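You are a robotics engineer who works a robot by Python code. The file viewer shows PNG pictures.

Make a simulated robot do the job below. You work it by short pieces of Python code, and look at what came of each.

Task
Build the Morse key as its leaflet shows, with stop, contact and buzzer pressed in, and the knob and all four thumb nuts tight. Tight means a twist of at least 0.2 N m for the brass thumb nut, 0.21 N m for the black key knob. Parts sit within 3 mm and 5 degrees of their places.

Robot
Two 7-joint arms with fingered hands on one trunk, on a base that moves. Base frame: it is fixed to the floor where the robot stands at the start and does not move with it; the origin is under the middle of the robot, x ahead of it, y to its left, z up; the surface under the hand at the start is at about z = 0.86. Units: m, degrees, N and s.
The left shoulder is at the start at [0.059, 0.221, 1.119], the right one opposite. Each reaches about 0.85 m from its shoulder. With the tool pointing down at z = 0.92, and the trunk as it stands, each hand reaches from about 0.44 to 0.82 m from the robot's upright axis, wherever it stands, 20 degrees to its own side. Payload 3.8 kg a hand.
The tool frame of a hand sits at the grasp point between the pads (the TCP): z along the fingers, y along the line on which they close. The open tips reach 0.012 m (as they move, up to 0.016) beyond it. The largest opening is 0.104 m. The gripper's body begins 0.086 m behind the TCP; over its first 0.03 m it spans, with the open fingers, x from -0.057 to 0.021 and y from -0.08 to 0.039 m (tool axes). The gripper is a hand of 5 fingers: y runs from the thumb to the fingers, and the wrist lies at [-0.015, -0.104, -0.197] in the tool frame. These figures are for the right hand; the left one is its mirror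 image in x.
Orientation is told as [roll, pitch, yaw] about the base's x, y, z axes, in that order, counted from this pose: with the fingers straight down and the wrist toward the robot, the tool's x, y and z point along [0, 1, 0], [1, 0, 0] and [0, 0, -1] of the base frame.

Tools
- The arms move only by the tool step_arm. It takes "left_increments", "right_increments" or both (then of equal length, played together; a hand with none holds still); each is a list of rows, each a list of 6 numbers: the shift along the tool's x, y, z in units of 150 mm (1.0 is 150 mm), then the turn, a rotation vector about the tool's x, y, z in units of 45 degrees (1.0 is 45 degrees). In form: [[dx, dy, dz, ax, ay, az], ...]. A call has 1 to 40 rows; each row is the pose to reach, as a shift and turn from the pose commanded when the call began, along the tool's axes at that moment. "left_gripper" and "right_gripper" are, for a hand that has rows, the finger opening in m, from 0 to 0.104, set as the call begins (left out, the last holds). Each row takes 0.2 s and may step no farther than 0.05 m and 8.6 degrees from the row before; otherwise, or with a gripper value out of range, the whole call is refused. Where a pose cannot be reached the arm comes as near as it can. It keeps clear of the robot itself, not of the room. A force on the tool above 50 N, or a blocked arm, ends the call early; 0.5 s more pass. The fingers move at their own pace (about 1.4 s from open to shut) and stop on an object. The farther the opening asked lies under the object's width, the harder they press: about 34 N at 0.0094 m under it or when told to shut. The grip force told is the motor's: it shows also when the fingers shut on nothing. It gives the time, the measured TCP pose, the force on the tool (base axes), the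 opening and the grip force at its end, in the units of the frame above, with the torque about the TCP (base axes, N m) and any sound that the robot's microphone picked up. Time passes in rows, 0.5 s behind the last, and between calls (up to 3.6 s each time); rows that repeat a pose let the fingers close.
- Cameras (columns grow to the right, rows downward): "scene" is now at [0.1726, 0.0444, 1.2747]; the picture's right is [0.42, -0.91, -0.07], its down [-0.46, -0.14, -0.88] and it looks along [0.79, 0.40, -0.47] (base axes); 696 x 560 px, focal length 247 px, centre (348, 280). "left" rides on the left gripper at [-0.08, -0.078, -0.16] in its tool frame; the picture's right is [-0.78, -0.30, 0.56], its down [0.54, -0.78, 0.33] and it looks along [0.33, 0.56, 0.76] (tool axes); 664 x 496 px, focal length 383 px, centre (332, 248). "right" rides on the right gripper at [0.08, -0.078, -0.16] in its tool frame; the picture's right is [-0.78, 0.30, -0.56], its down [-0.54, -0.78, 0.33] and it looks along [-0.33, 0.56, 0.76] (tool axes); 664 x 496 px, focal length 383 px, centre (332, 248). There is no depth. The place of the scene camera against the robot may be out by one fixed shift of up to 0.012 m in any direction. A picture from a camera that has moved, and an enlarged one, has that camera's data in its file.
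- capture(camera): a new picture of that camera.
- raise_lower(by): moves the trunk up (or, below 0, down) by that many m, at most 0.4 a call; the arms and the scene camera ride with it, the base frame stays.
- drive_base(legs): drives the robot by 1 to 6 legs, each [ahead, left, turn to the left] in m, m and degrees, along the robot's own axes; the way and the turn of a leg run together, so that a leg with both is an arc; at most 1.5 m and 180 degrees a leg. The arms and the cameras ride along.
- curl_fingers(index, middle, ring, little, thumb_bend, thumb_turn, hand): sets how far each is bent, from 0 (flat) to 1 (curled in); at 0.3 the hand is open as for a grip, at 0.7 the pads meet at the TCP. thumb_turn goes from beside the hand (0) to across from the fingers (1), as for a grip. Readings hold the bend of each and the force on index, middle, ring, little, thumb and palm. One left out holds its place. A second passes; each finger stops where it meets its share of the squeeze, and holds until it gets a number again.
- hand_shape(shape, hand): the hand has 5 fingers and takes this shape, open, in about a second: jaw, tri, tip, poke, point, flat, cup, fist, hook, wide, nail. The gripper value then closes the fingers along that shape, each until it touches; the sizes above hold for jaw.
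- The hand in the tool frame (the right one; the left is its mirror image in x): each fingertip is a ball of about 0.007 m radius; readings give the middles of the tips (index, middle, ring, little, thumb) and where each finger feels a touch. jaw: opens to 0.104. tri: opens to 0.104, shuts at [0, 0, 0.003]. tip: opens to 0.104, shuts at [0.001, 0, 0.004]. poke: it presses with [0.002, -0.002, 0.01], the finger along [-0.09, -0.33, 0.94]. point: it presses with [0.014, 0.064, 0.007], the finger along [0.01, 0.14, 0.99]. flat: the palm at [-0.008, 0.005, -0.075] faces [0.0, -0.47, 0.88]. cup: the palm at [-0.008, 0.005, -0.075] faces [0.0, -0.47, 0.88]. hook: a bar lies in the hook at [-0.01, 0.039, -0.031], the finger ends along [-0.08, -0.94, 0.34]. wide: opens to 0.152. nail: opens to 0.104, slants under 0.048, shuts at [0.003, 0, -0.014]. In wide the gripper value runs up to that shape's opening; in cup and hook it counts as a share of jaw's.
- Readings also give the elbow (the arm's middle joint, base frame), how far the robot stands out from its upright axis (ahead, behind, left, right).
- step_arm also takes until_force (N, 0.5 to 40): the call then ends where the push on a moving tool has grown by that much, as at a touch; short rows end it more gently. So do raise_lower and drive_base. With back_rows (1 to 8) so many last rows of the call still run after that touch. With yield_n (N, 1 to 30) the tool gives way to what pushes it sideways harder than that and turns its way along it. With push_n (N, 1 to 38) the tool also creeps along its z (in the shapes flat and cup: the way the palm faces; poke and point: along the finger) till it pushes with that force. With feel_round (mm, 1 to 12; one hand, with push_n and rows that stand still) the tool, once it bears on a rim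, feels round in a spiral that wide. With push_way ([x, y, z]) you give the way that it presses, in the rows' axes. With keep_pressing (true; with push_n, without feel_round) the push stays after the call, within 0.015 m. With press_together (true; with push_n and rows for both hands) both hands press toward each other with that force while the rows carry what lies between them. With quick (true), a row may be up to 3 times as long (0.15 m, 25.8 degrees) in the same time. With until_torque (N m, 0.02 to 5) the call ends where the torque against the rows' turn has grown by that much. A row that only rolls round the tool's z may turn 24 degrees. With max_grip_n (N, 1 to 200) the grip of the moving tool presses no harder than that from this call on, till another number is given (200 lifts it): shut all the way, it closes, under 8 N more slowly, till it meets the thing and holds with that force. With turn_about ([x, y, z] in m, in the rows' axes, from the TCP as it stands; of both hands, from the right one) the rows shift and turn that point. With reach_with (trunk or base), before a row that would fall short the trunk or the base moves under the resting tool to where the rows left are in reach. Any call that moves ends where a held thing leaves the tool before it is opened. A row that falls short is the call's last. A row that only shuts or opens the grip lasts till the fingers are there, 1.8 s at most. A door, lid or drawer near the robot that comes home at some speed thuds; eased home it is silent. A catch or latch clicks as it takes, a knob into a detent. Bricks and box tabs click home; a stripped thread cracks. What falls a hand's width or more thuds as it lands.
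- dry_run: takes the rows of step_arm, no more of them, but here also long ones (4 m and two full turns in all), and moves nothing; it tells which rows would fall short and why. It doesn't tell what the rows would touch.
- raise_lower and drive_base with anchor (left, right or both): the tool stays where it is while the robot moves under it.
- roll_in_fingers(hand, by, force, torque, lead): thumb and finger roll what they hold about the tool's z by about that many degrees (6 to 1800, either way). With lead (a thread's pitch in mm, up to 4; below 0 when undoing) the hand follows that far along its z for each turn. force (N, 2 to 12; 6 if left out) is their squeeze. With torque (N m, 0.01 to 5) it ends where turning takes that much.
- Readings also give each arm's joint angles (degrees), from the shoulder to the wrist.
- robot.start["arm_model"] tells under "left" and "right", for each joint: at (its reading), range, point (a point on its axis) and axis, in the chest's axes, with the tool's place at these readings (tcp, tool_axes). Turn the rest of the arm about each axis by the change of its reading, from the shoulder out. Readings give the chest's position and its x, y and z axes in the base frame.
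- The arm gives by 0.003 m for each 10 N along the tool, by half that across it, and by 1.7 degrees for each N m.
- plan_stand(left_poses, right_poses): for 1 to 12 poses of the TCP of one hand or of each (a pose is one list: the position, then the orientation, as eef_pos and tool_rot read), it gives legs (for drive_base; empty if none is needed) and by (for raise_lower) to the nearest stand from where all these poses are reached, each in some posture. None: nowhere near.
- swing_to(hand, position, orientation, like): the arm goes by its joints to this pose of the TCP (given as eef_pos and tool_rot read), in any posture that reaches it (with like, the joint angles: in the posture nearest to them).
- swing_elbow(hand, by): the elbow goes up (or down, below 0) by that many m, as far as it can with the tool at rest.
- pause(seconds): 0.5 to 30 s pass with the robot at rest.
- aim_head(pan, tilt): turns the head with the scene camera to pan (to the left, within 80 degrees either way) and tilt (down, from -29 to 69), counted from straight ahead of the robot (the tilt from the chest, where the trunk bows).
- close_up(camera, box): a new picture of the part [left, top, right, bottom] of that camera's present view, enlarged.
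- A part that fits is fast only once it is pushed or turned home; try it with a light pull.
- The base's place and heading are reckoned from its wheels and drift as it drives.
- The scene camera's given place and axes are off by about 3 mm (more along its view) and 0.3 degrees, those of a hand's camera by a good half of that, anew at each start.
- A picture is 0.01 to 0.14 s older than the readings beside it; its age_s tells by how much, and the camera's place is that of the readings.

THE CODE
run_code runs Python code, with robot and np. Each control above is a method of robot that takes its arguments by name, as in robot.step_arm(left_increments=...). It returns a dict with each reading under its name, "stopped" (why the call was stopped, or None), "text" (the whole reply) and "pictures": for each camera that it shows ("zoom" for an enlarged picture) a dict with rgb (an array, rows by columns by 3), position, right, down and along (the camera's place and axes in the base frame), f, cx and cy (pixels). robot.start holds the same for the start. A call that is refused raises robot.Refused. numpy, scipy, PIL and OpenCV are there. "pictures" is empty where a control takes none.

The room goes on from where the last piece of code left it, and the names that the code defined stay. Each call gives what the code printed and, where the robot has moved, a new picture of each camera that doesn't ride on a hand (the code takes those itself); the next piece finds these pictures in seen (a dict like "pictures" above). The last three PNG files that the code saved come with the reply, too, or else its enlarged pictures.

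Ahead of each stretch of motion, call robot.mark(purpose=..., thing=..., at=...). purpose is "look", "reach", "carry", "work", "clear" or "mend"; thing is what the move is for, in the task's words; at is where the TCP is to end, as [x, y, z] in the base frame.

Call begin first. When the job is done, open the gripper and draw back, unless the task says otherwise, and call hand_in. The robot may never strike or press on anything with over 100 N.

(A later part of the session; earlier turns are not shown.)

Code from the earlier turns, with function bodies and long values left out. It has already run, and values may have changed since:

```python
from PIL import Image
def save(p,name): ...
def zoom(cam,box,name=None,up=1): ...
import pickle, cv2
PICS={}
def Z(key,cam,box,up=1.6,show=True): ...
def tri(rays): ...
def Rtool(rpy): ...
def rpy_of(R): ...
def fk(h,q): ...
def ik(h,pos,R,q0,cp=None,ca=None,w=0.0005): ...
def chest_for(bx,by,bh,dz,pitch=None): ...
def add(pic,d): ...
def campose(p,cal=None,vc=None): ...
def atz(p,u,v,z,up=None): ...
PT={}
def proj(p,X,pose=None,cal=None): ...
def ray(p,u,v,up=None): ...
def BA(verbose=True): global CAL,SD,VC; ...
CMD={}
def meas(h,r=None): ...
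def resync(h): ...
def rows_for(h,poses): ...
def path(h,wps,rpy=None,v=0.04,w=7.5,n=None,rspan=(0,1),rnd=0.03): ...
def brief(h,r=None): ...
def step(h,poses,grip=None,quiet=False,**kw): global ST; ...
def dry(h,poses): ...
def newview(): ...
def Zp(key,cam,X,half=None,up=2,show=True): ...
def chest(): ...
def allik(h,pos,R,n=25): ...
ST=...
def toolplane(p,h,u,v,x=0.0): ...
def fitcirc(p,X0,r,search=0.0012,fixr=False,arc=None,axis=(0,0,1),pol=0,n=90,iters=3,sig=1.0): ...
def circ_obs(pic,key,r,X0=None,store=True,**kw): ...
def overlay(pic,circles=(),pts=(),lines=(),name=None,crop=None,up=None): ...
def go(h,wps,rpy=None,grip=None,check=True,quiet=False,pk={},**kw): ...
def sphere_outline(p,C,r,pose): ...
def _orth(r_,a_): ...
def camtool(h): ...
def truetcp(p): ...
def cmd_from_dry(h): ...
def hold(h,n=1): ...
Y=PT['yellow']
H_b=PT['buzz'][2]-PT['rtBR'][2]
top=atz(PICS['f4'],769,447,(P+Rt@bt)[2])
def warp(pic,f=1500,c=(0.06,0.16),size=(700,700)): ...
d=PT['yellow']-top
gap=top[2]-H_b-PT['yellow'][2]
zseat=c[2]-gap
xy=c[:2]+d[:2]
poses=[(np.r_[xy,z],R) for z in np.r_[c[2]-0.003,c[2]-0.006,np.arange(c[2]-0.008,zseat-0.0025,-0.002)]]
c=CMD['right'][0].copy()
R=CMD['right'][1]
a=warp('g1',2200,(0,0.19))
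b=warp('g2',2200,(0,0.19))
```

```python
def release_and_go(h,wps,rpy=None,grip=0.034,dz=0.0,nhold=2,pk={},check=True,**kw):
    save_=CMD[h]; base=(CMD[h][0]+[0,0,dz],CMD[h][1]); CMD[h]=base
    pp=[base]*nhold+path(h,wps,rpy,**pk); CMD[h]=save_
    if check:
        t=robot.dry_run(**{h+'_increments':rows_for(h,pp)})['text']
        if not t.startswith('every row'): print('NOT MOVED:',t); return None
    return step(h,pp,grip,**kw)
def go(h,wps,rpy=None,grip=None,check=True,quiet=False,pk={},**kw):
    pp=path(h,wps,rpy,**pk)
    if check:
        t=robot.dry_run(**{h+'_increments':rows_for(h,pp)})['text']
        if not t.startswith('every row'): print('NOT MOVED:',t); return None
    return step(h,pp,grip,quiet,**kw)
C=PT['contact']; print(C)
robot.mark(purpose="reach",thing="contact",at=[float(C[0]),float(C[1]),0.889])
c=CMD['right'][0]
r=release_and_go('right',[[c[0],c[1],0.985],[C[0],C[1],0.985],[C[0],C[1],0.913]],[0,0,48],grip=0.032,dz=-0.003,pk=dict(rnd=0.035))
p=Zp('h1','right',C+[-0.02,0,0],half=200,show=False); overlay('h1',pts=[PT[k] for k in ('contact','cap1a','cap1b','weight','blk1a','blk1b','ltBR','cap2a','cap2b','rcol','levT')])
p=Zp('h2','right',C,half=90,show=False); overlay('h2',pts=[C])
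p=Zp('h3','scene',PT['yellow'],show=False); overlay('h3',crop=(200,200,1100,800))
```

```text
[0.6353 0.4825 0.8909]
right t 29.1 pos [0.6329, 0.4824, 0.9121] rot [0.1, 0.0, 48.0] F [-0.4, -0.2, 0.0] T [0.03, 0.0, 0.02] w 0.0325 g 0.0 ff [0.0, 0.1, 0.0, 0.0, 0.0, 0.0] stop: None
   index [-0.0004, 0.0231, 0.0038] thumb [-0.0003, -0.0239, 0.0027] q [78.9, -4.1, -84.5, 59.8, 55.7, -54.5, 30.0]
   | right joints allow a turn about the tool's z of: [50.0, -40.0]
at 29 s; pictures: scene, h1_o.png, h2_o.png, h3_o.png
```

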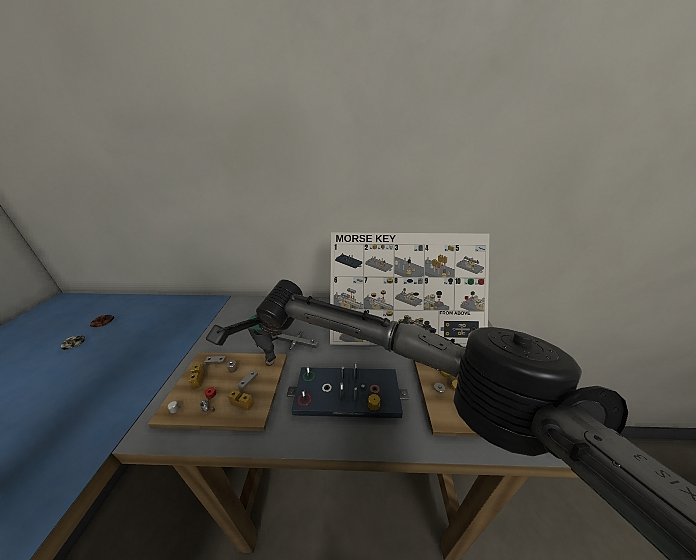

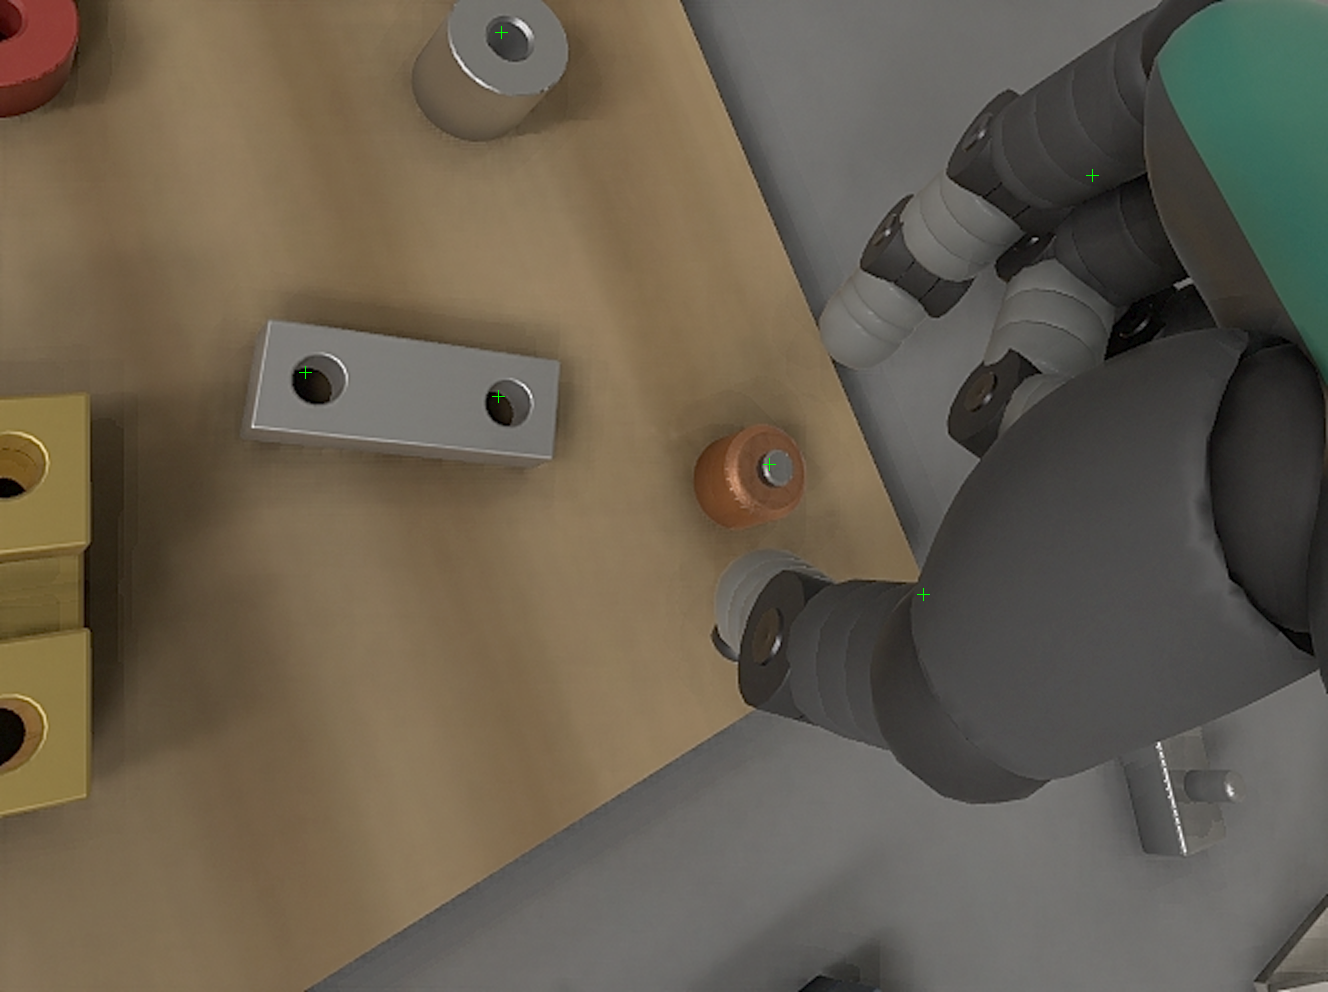

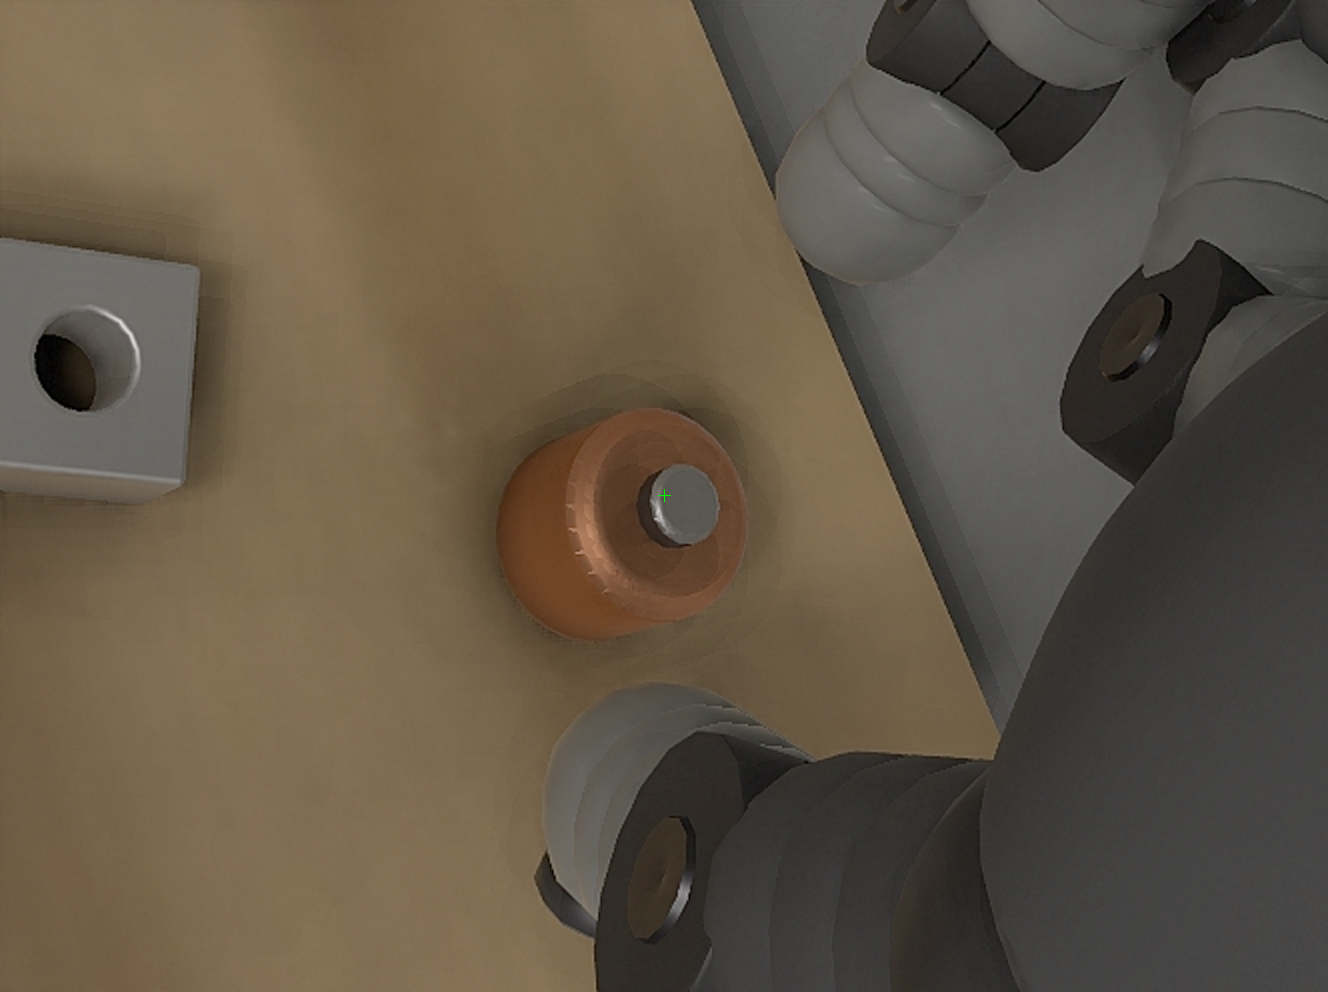

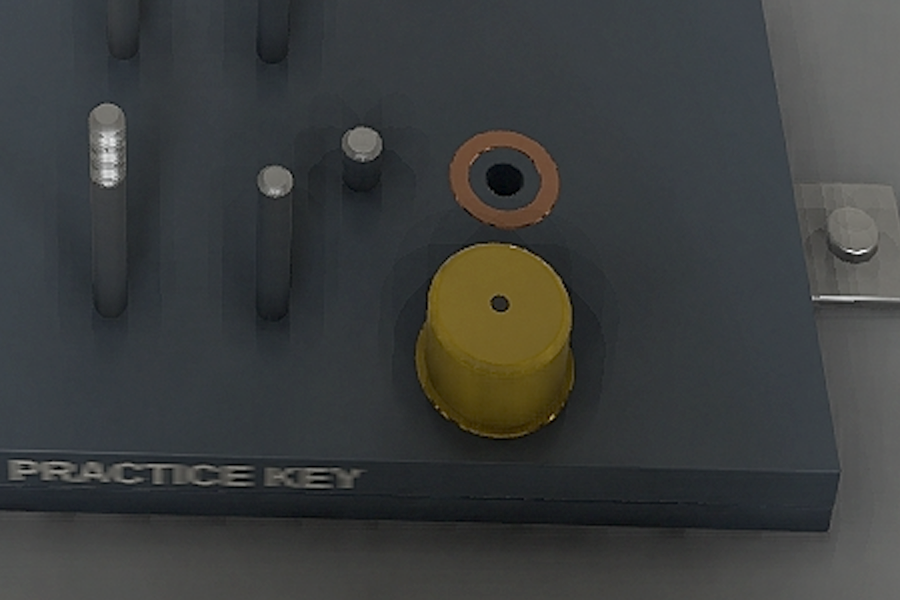

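```python
add('h1',{'cap1a':(320,379),'weight':(511,39)}); add('h2',{'contact':(686,504),'cap1b':(87,358)})
BA()
C=PT['contact']; zt=PT['ltBR'][2]
P,Rt=truetcp(PICS['h2']); off=P-CMD['right'][0]; print(C,zt,'off',off,Rt.T@(C-P))
print(fitcirc(PICS['h2'],np.r_[C[:2],zt],.008,arc=[(110,250)]))
# where the pinch holds a part, in the camera-derived tool frame (from the buzzer)
GRIPPT={'right':np.array([0.0008,-0.0010,0])}
tgt=np.r_[C[:2],zt+0.0130]-Rt@GRIPPT['right']-off; print(tgt)
r=go('right',[tgt],pk=dict(v=0.012),grip=0.027,until_force=4,quiet=True)
p=Zp('i1','right',C,half=90,show=False)
r=step('right',hold('right'),grip=0.0,max_grip_n=20)
p=Zp('i2','right',C,half=90,show=False)
a=warp('i1',2200,(0,0.19)); b=warp('i2',2200,(0,0.19)); Image.fromarray(np.hstack([a,b])).save('cmp.png')
```

```text
chi2 157.8 n 590 par 267
scene [1.4 0.  2.9] [-0.05  0.14  0.06] sd [1.8 2.6 2.6] intr [-0.0004  0.0017] [0.0025 0.002 ]
left [-0.4 -0.3  0.1] [ 0.09 -0.25  0.11] sd [1.3 1.3 2. ] intr [-0.0035 -0.005 ] [0.0043 0.0028]
right [-1.4 -1.1 -0.7] [ 0.1  -0.07  0.01] sd [1.2 1.1 1.8] intr [0.0012 0.0006] [0.0036 0.0026]
shift [ 4.7 -0.7 -2.1] ep0 [ 0.002   0.0034 -0.0013]
big: [('f3', 'leafBL', 0.57), ('l_board', 'leafBL', 0.62), ('l_lt', 'cap1b', 0.62), ('l_lt', 'ltFR', 0.88), ('l_lt', 'ltBR', 0.7), ('l_lt', 'levT', 1.11), ('l_lt', 'levP', 0.73), ('s2_lever', 'levP', 0.66), ('s_lt', 'levT', 0.51)]
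[0.6363 0.4824 0.8907] 0.8750861768019913 off [-0.0014 -0.0001 -0.0018] [-0.0019  0.0016  0.0205]
(array([0.6366, 0.4825, 0.8751]), np.float64(0.00785604104111784), 0.8571428571428571)
[0.639  0.4826 0.8899]
right t 31.5 pos [0.637, 0.4834, 0.8877] rot [0.0, 0.0, 48.0] F [-1.0, -0.7, -0.2] T [-0.01, 0.01, 0.01] w 0.0113 g 19.2 ff [14.6, 0.0, 0.1, 0.0, 16.1, 0.0] stop: None
   index [0.002, 0.0121, 0.0035] thumb [-0.0004, -0.0117, 0.003] q [76.8, -5.5, -85.0, 56.2, 54.8, -51.9, 28.6]
   | left_mean force: [0.13, -0.21, -0.06]
   | right_mean force: [-0.18, -0.32, 0.11]
   | right_touch: [[0.0015, 0.0078, 0.0038], -, -, -, [-0.0006, -0.0065, 0.0033]]
   | right joints allow a turn about the tool's z of: [50.0, -40.0]
at 32 s; pictures: scene, cmp.png
```

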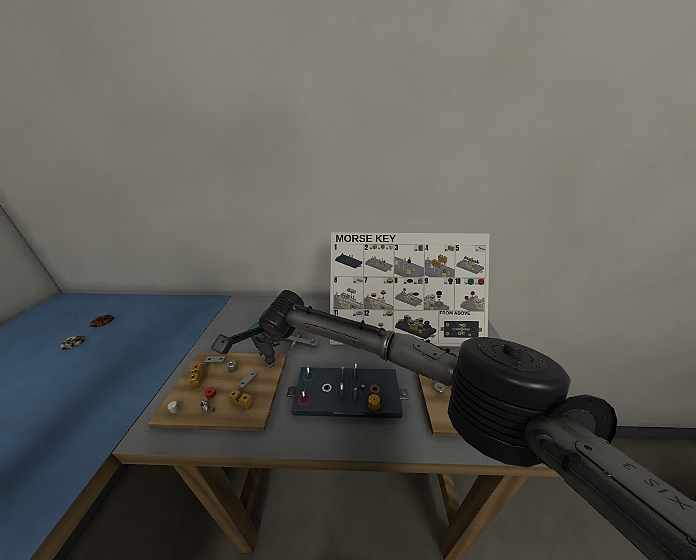

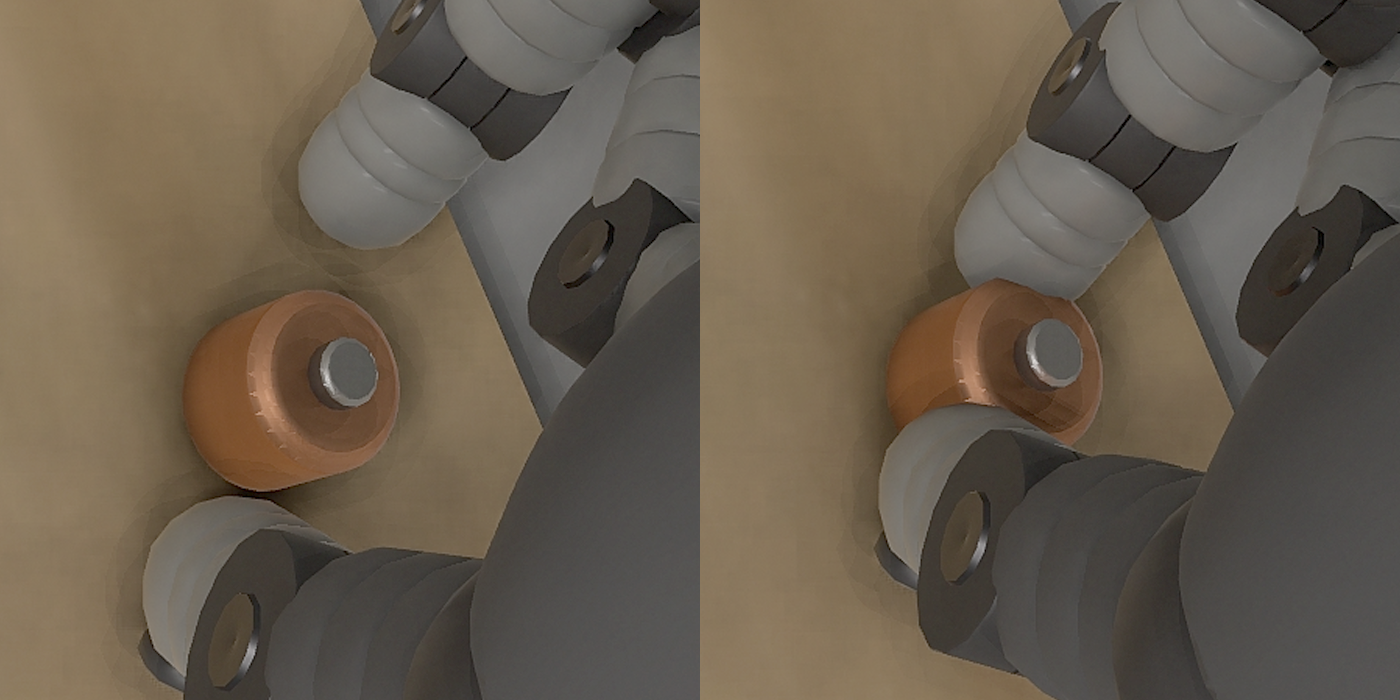

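```python
def unwarp(pic,u,v,f=2200,c=(0,0.19),size=(700,700)):
    p=PICS[pic]; n=np.array([(u+0.5-size[0]/2)/f+c[0],(v+0.5-size[1]/2)/f+c[1]]); return tuple((n*p['f']+[p['cx'],p['cy']])*p['up'])
add('i1',{'contact':unwarp('i1',350,370)}); circ_obs('i1','contact',0.0024,search=0.0005,store=False); BA(False)
Pi,Ri=truetcp(PICS['i1']); ct=Ri.T@(PT['contact']-Pi); H_c=PT['contact'][2]-PT['ltBR'][2]; print(ct,H_c,Pi,CMD['right'][0])
K=PT['copper']; c=CMD['right'][0]
robot.mark(purpose="carry",thing="contact",at=[float(K[0]),float(K[1]),0.892])
r=go('right',[[c[0],c[1],0.985],[K[0],K[1],0.985],[K[0]+0.001,K[1],0.912]],pk=dict(v=0.04,rnd=0.035))
p=Zp('j1','right',K+[0,0,0.015],half=90,show=False); overlay('j1',circles=[(PT['copper'],.01),(PT['yellow'],.0135)],pts=[PT['tpeg']])
p=Zp('j2','right',(PT['white']+PT['tFR'])/2,half=170,show=False); overlay('j2',circles=[(PT['white'],.01),(PT['red'],.0135),(PT['green'],.0135),(PT['yellow'],.0135)],pts=[PT[k] for k in ('tFL','tFR','tBL','tBR','tred','tgreen','cFL','cBL')])
p=Zp('j3','scene',K,show=False)
```

```text
i1 contact r 2.94 q 0.97 moved [-0.15 -0.02] [655.6 498.4]
[-0.     -0.0021 -0.004 ] 0.015626673574139605 [0.6376 0.4839 0.8867] [0.639  0.4826 0.8899]
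right t 35.0 pos [0.6025, 0.2247, 0.9108] rot [0.1, 0.0, 48.0] F [-0.3, 0.4, -0.5] T [0.01, -0.03, -0.02] w 0.0099 g 19.9 ff [18.4, 0.0, 0.0, 0.1, 17.9, 0.0] stop: None
   index [0.002, 0.0121, 0.0035] thumb [0.003, -0.0127, 0.0034] q [75.6, 47.7, -84.5, 110.6, 57.7, -52.9, 29.7]
   | right_touch: [[0.0003, 0.0092, 0.004], -, -, -, [0.0018, -0.0067, 0.0021]]
   | right joints allow a turn about the tool's z of: [150.0, -180.0]
at 35 s; pictures: scene, j1_o.png, j2_o.png
```

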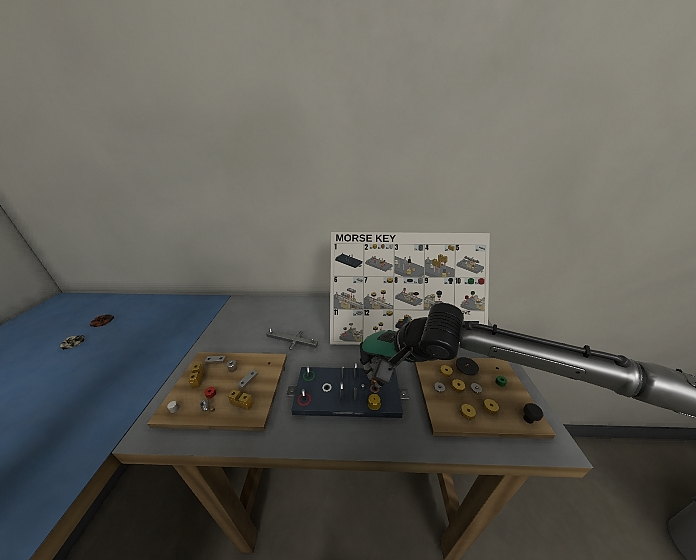

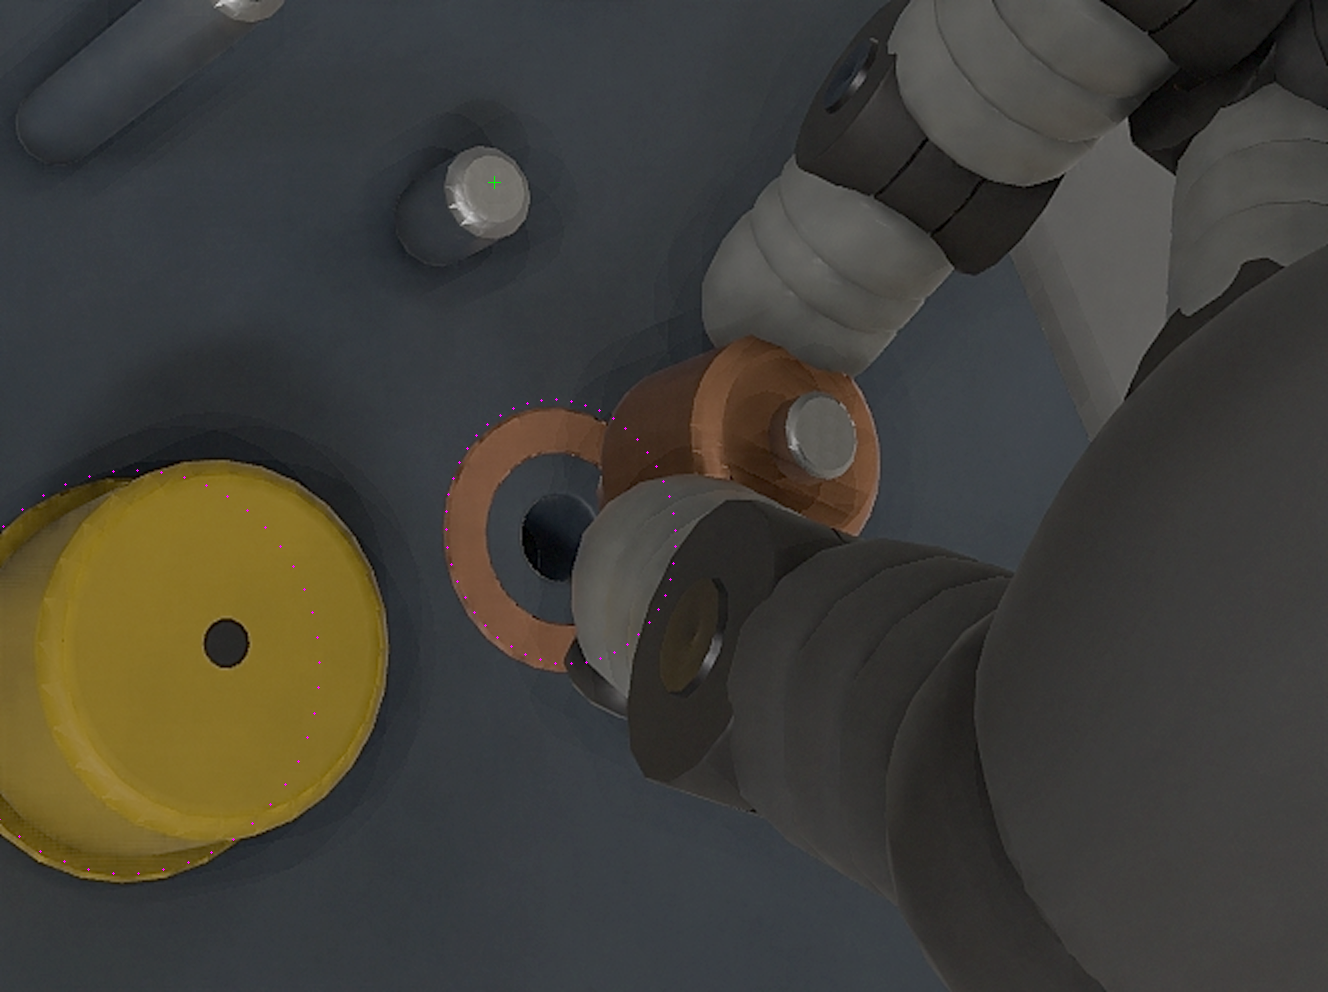

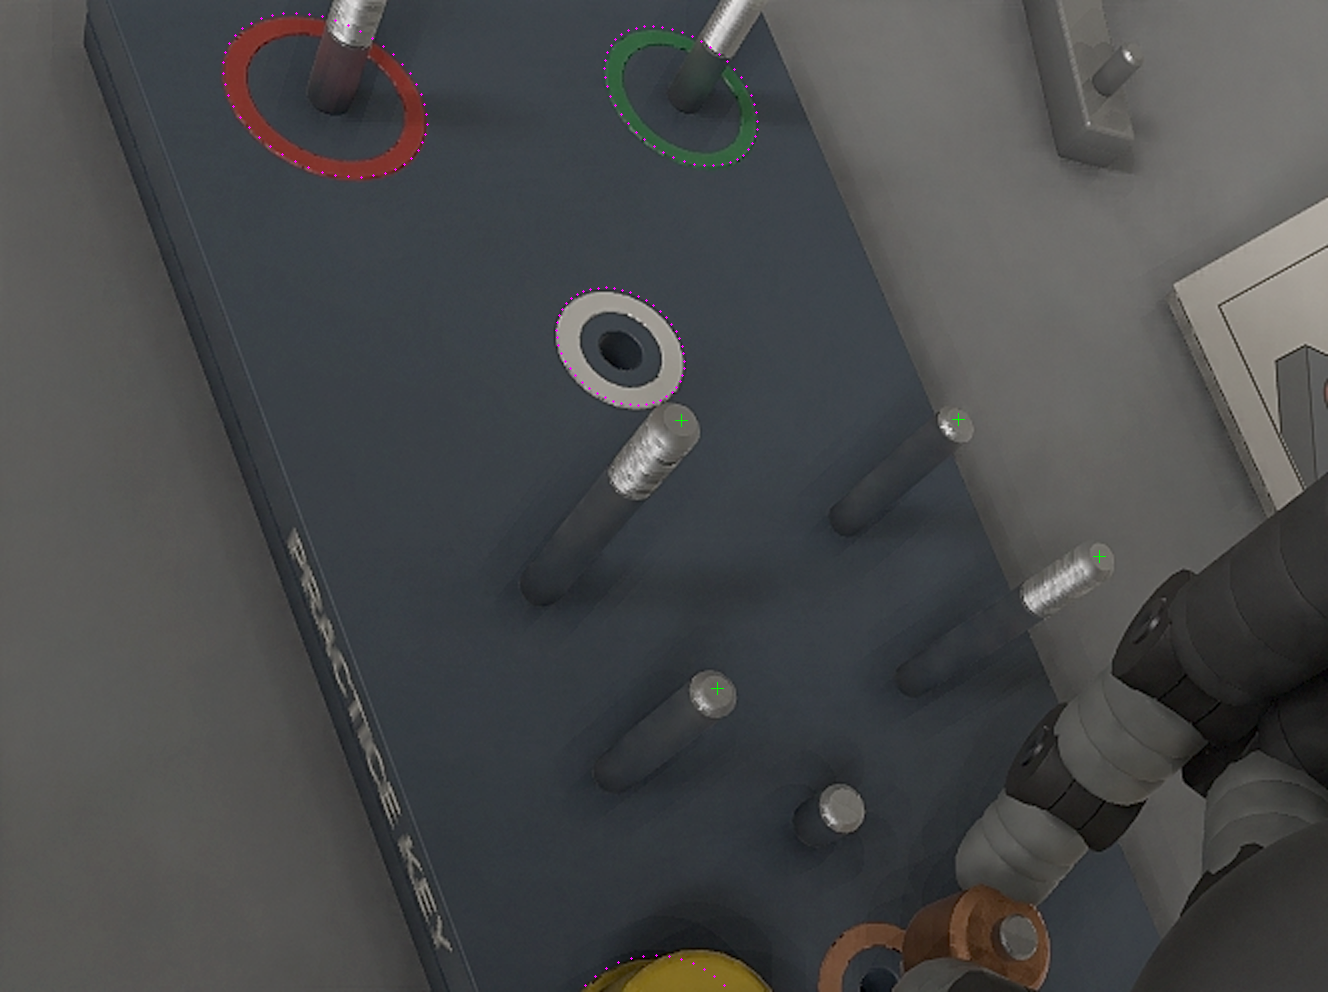

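```python
circ_obs('j2','white',.010,search=0.0015); circ_obs('j2','red',.0135,search=0.0015); circ_obs('j2','green',.0135,search=0.0015)
add('j2',{'tFL':(678,421),'tFR':(715,692),'tBL':(958,423),'tBR':(1099,560),'tpeg':(844,806)}); add('j1',{'tpeg':(493,190)})
circ_obs('j1','copper',.010,arc=[(90,260)],search=0.0012,fixr=True); add('j1',{'buzz2':(226,643)})
BA()
P,Rt=truetcp(PICS['j1']); print(P,CMD['right'][0])
ct=Ri.T@(PT['contact']-truetcp(PICS['i1'])[0])
top=atz(PICS['j1'],823,435,(P+Rt@ct)[2]); top,rr,q=fitcirc(PICS['j1'],top,.0029,search=.0005); print('top',top,rr,q,Rt.T@(top-P),'hole',PT['copper'])
Xb,rb,q=fitcirc(PICS['j1'],top-[0,0,H_c],.00786,arc=[(115,185)],fixr=True,search=.002); print('bottom',Xb-top,q)
Xb0,rb,q=fitcirc(PICS['i1'],PT['contact']-[0,0,H_c],.00786,arc=[(115,185)],fixr=True); print('bottom at pick',Xb0-PT['contact'],q)
overlay('j1',circles=[(top-[0,0,H_c],.00786),(top-[0,0,.004],.00786,(0,255,0)),(top,.0029)],crop=(500,250,1000,650),name='o1')
overlay('i1',circles=[(PT['contact']-[0,0,H_c],.00786),(PT['contact']-[0,0,.004],.00786,(0,255,0)),(PT['contact'],.0029)],crop=(350,300,850,700),name='o2')
overlay('j3',crop=(400,300,1000,800),circles=[(top-[0,0,H_c],.00786),(top,.0029)],name='o3')
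```

```text
j2 white r 9.92 q 0.88 moved [-0.34 -0.63] [621.2 349.8]
j2 red r 13.47 q 0.74 moved [-0.21 -0.6 ] [328.2  98.2]
j2 green r 13.34 q 0.44 moved [-0.22 -0.73] [683.2  99.2]
j1 copper r 10.00 q 0.76 moved [-0.36 -0.52] [561.7 537.7]
chi2 162.6 n 622 par 279
scene [1.4 0.  2.7] [-0.05  0.14  0.05] sd [1.8 2.6 2.6] intr [-0.0001  0.002 ] [0.0024 0.0019]
left [-0.4 -0.3 -0.1] [ 0.09 -0.26  0.1 ] sd [1.3 1.3 2. ] intr [-0.0034 -0.0049] [0.0043 0.0028]
right [-1.2 -1.  -0.4] [ 0.13 -0.08  0.  ] sd [1.2 1.1 1.7] intr [0.0005 0.0001] [0.0036 0.0025]
shift [ 4.6 -0.8 -2. ] ep0 [ 0.002   0.0033 -0.0013]
big: [('f3', 'leafBL', 0.56), ('l_board', 'leafBL', 0.62), ('l_lt', 'cap1b', 0.62), ('l_lt', 'ltFR', 0.89), ('l_lt', 'ltBR', 0.69), ('l_lt', 'levT', 1.11), ('l_lt', 'levP', 0.74), ('s2_lever', 'levP', 0.65), ('s_lt', 'levT', 0.52)]
[0.6041 0.2257 0.91  ] [0.6036 0.2252 0.912 ]
top [0.6036 0.2259 0.9141] 0.0027696906756191782 0.7333333333333333 [ 0.0005 -0.0001 -0.0041] hole [0.6027 0.2252 0.8788]
bottom [-0.0003  0.0005 -0.0156] 0.8823529411764706
bottom at pick [ 0.0001  0.     -0.0156] 0.8823529411764706
at 35 s; pictures: o1.png, o2.png, o3.png
```

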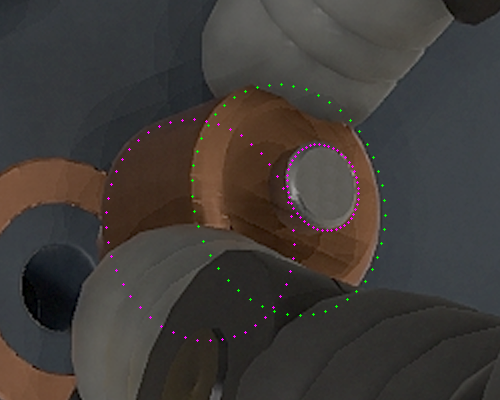

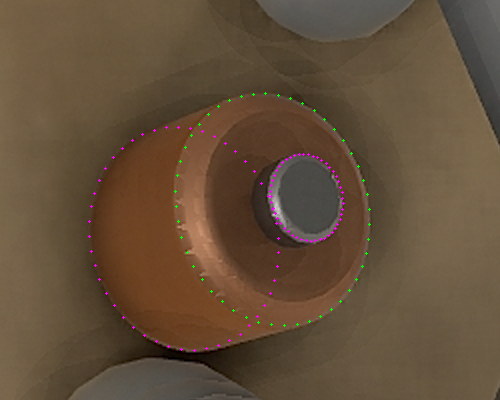

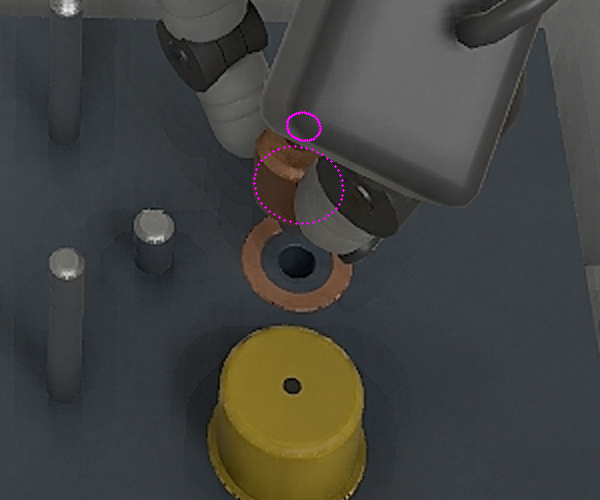

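```python
def lower(h,dxy,gap,over=0.002,first=0.006,stepz=0.002,f=5,R=None,**kw):
    c=CMD[h][0].copy(); R=CMD[h][1] if R is None else R; xy=c[:2]+np.array(dxy[:2]); zs=c[2]-gap
    zz=[c[2]-first/2,c[2]-first]; n=max(1,int(np.ceil((gap+over-first)/stepz))); zz+=list(np.linspace(c[2]-first,zs-over,n+1)[1:])
    print('seat cmd z',round(zs,4))
    r=step(h,[(np.r_[xy,z],R) for z in zz],until_force=f,**kw)
    if r['stopped']:
        CMD[h]=(CMD[h][0],R); CMD[h]=(cmd_from_dry(h),R); print('cmd',CMD[h][0])
    return r
tip=top+np.array([-0.0005,0.0007,0]); d=PT['copper']-tip; gap=top[2]-H_c-PT['copper'][2]; print(d,gap)
r=lower('right',d,gap)
p=Zp('k1','right',K+[0,0,0.01],half=80,show=False); overlay('k1',crop=(300,150,1050,800))
```

```text
[-0.0004 -0.0015 -0.0353] 0.019645926131087177
seat cmd z 0.8924
right t 37.5 pos [0.6017, 0.2255, 0.8906] rot [0.1, -0.1, 48.0] F [1.1, 0.7, 3.0] T [0.0, -0.03, -0.01] w 0.0099 g 19.9 ff [18.5, 0.0, 0.1, 0.0, 19.0, 0.0] stop: None
   index [0.002, 0.0121, 0.0035] thumb [0.0017, -0.011, 0.0029] q [73.4, 47.4, -85.3, 109.7, 55.2, -51.0, 30.1]
   | right_touch: [[0.001, 0.0092, 0.0044], -, -, -, [0.0001, -0.0072, 0.0025]]
   | right joints allow a turn about the tool's z of: [150.0, -180.0]
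   | heard: snap
at 38 s; pictures: scene, k1_o.png
```

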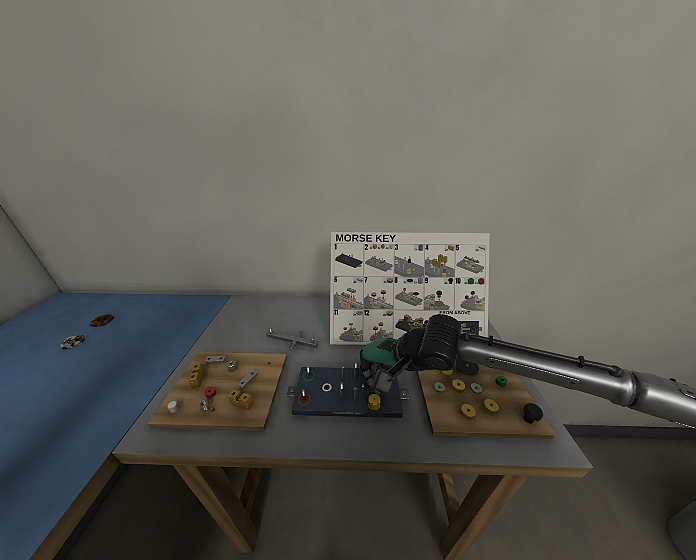

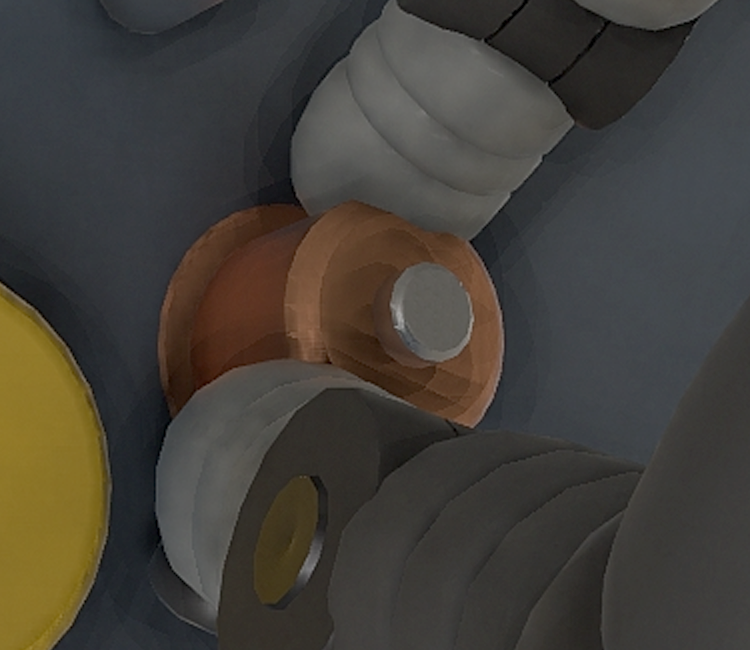

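```python
def press_pull(h,thing):
    c=CMD[h][0].copy(); R=CMD[h][1]
    robot.mark(purpose="work",thing=thing,at=[float(x) for x in c])
    r=step(h,[(c-[0,0,0.002],R),(c-[0,0,0.004],R)],quiet=True); print('press',r[h+'_wrist_force'],r[h+'_eef_pos'],'heard' in r['text'])
    r=step(h,[(c+[0,0,0.0],R),(c+[0,0,0.003],R),(c+[0,0,0.0045],R),(c+[0,0,0.0045],R)],quiet=True); print('pull',r[h+'_wrist_force'],r.get(h+'_mean force'),r[h+'_eef_pos'],'heard' in r['text'])
press_pull('right','contact')
S=PT['stop']; print(S)
pl=path('left',[[S[0]-0.02,S[1],1.02],[S[0],S[1],0.915]],[0,0,-81.5],rnd=0.1,rspan=(0,0.85)); print(len(pl)); dry('left',pl)
```

```text
press [-1.4, -0.5, 8.4] [0.6022, 0.2236, 0.8908] False
pull [0.1, 3.1, -4.2] None [0.6018, 0.225, 0.8914] False
[0.4984 0.6216 0.8917]
21
every row is in reach
left fingertips at the last pose, as now bent (base frame): [[0.5, 0.563, 0.912], [0.517, 0.564, 0.911], [0.534, 0.566, 0.915], [0.548, 0.571, 0.934], [0.489, 0.679, 0.913]]
at 39 s; pictures: scene
```

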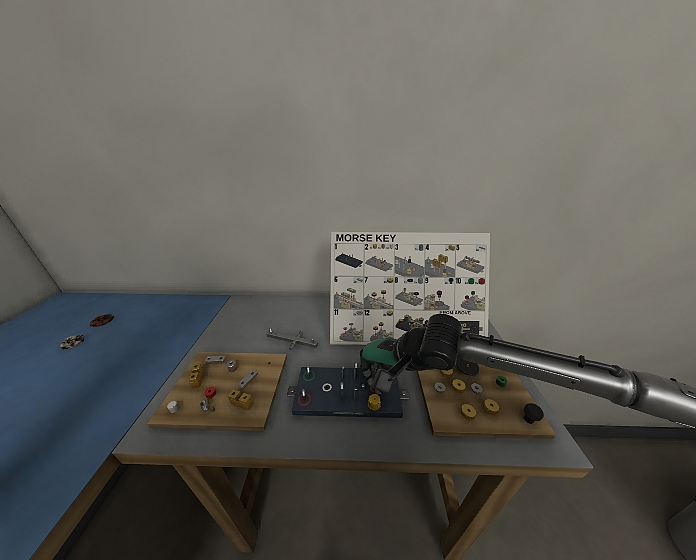

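```python
def both(pl,pr,gl=None,gr=None,**kw):
    global ST
    n=max(len(pl),len(pr)); pl=pl+[pl[-1]]*(n-len(pl)); pr=pr+[pr[-1]]*(n-len(pr))
    a=dict(left_increments=rows_for('left',pl),right_increments=rows_for('right',pr))
    t=robot.dry_run(**a)['text']
    if not t.startswith('every row'): print('NOT MOVED',t); return None
    if gl is not None: a['left_gripper']=gl
    if gr is not None: a['right_gripper']=gr
    ST=robot.step_arm(**a,**kw)
    if ST['stopped']: resync('left'); resync('right')
    else: CMD['left']=pl[-1]; CMD['right']=pr[-1]
    brief('left'); print('right',ST['right_eef_pos'],ST['right_tool_rot'],ST['right_wrist_force'],ST['right_joint angles']); return ST
def rel_path(h,wps,rpy=None,dz=0.0,nhold=2,**pk):
    s=CMD[h]; base=(s[0]+[0,0,dz],s[1]); CMD[h]=base; pp=[base]*nhold+path(h,wps,rpy,**pk); CMD[h]=s; return pp
robot.mark(purpose="reach",thing="stop",at=[float(S[0]),float(S[1]),0.889])
ST=robot.hand_shape(shape='tip',hand='left')
CMD['left']=(cmd_from_dry('left'),CMD['left'][1]); print(CMD['left'][0])
pl=path('left',[[S[0]-0.02,S[1],1.02],[S[0],S[1],0.917]],[0,0,-81.5],rnd=0.1,rspan=(0,0.85))
c=CMD['right'][0]; N=PT['nutC']
pr=rel_path('right',[[c[0],c[1],0.97],[N[0],N[1],0.97],[N[0],N[1],0.935]],[0,0,85],dz=-0.0025,rspan=(0.25,0.95),n=19)
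r=both(pl,pr,gl=0.032,gr=0.022)
p=Zp('m1','left',S+[0.02,-0.03,0],half=200,show=False); overlay('m1',pts=[PT[k] for k in ('stop','spring','cap1a','cap1b','weight','blk1a','blk1b','blk2a','blk2b','cap2a','cap2b','rcol')])
p=Zp('m2','scene',S+[0,0,0.03]); 
p=Zp('m3','right',PT['tpeg'],half=120,show=False); overlay('m3',pts=[PT[k] for k in ('tFL','tFR','tBL','tBR','tred','tgreen','cFL','cBL','cFR','cBR','white','tpeg')])
```

```text
[0.3289 0.6819 1.2162]
left t 44.7 pos [0.4992, 0.6207, 0.9159] rot [-0.3, 0.3, -81.8] F [0.2, 0.7, 0.1] T [0.0, -0.03, 0.02] w 0.0323 g 0.0 ff [0.1, 0.0, 0.0, 0.0, 0.0, 0.1] stop: None
   index [-0.0003, 0.0231, 0.0044] thumb [0.0, -0.024, 0.0026] q [-51.3, 115.9, 29.0, 87.4, 149.4, -61.6, -99.7]
   | left joints allow a turn about the tool's z of: [100.0, -80.0]
   | right joints allow a turn about the tool's z of: [190.0, -140.0]
right [0.574, 0.0403, 0.9359] [0.0, 0.0, 85.2] [-0.5, 0.5, -0.9] [70.7, 75.2, -74.9, 108.3, 110.6, -59.1, -53.4]
at 45 s; pictures: scene, m1_o.png, m2.png, m3_o.png
```

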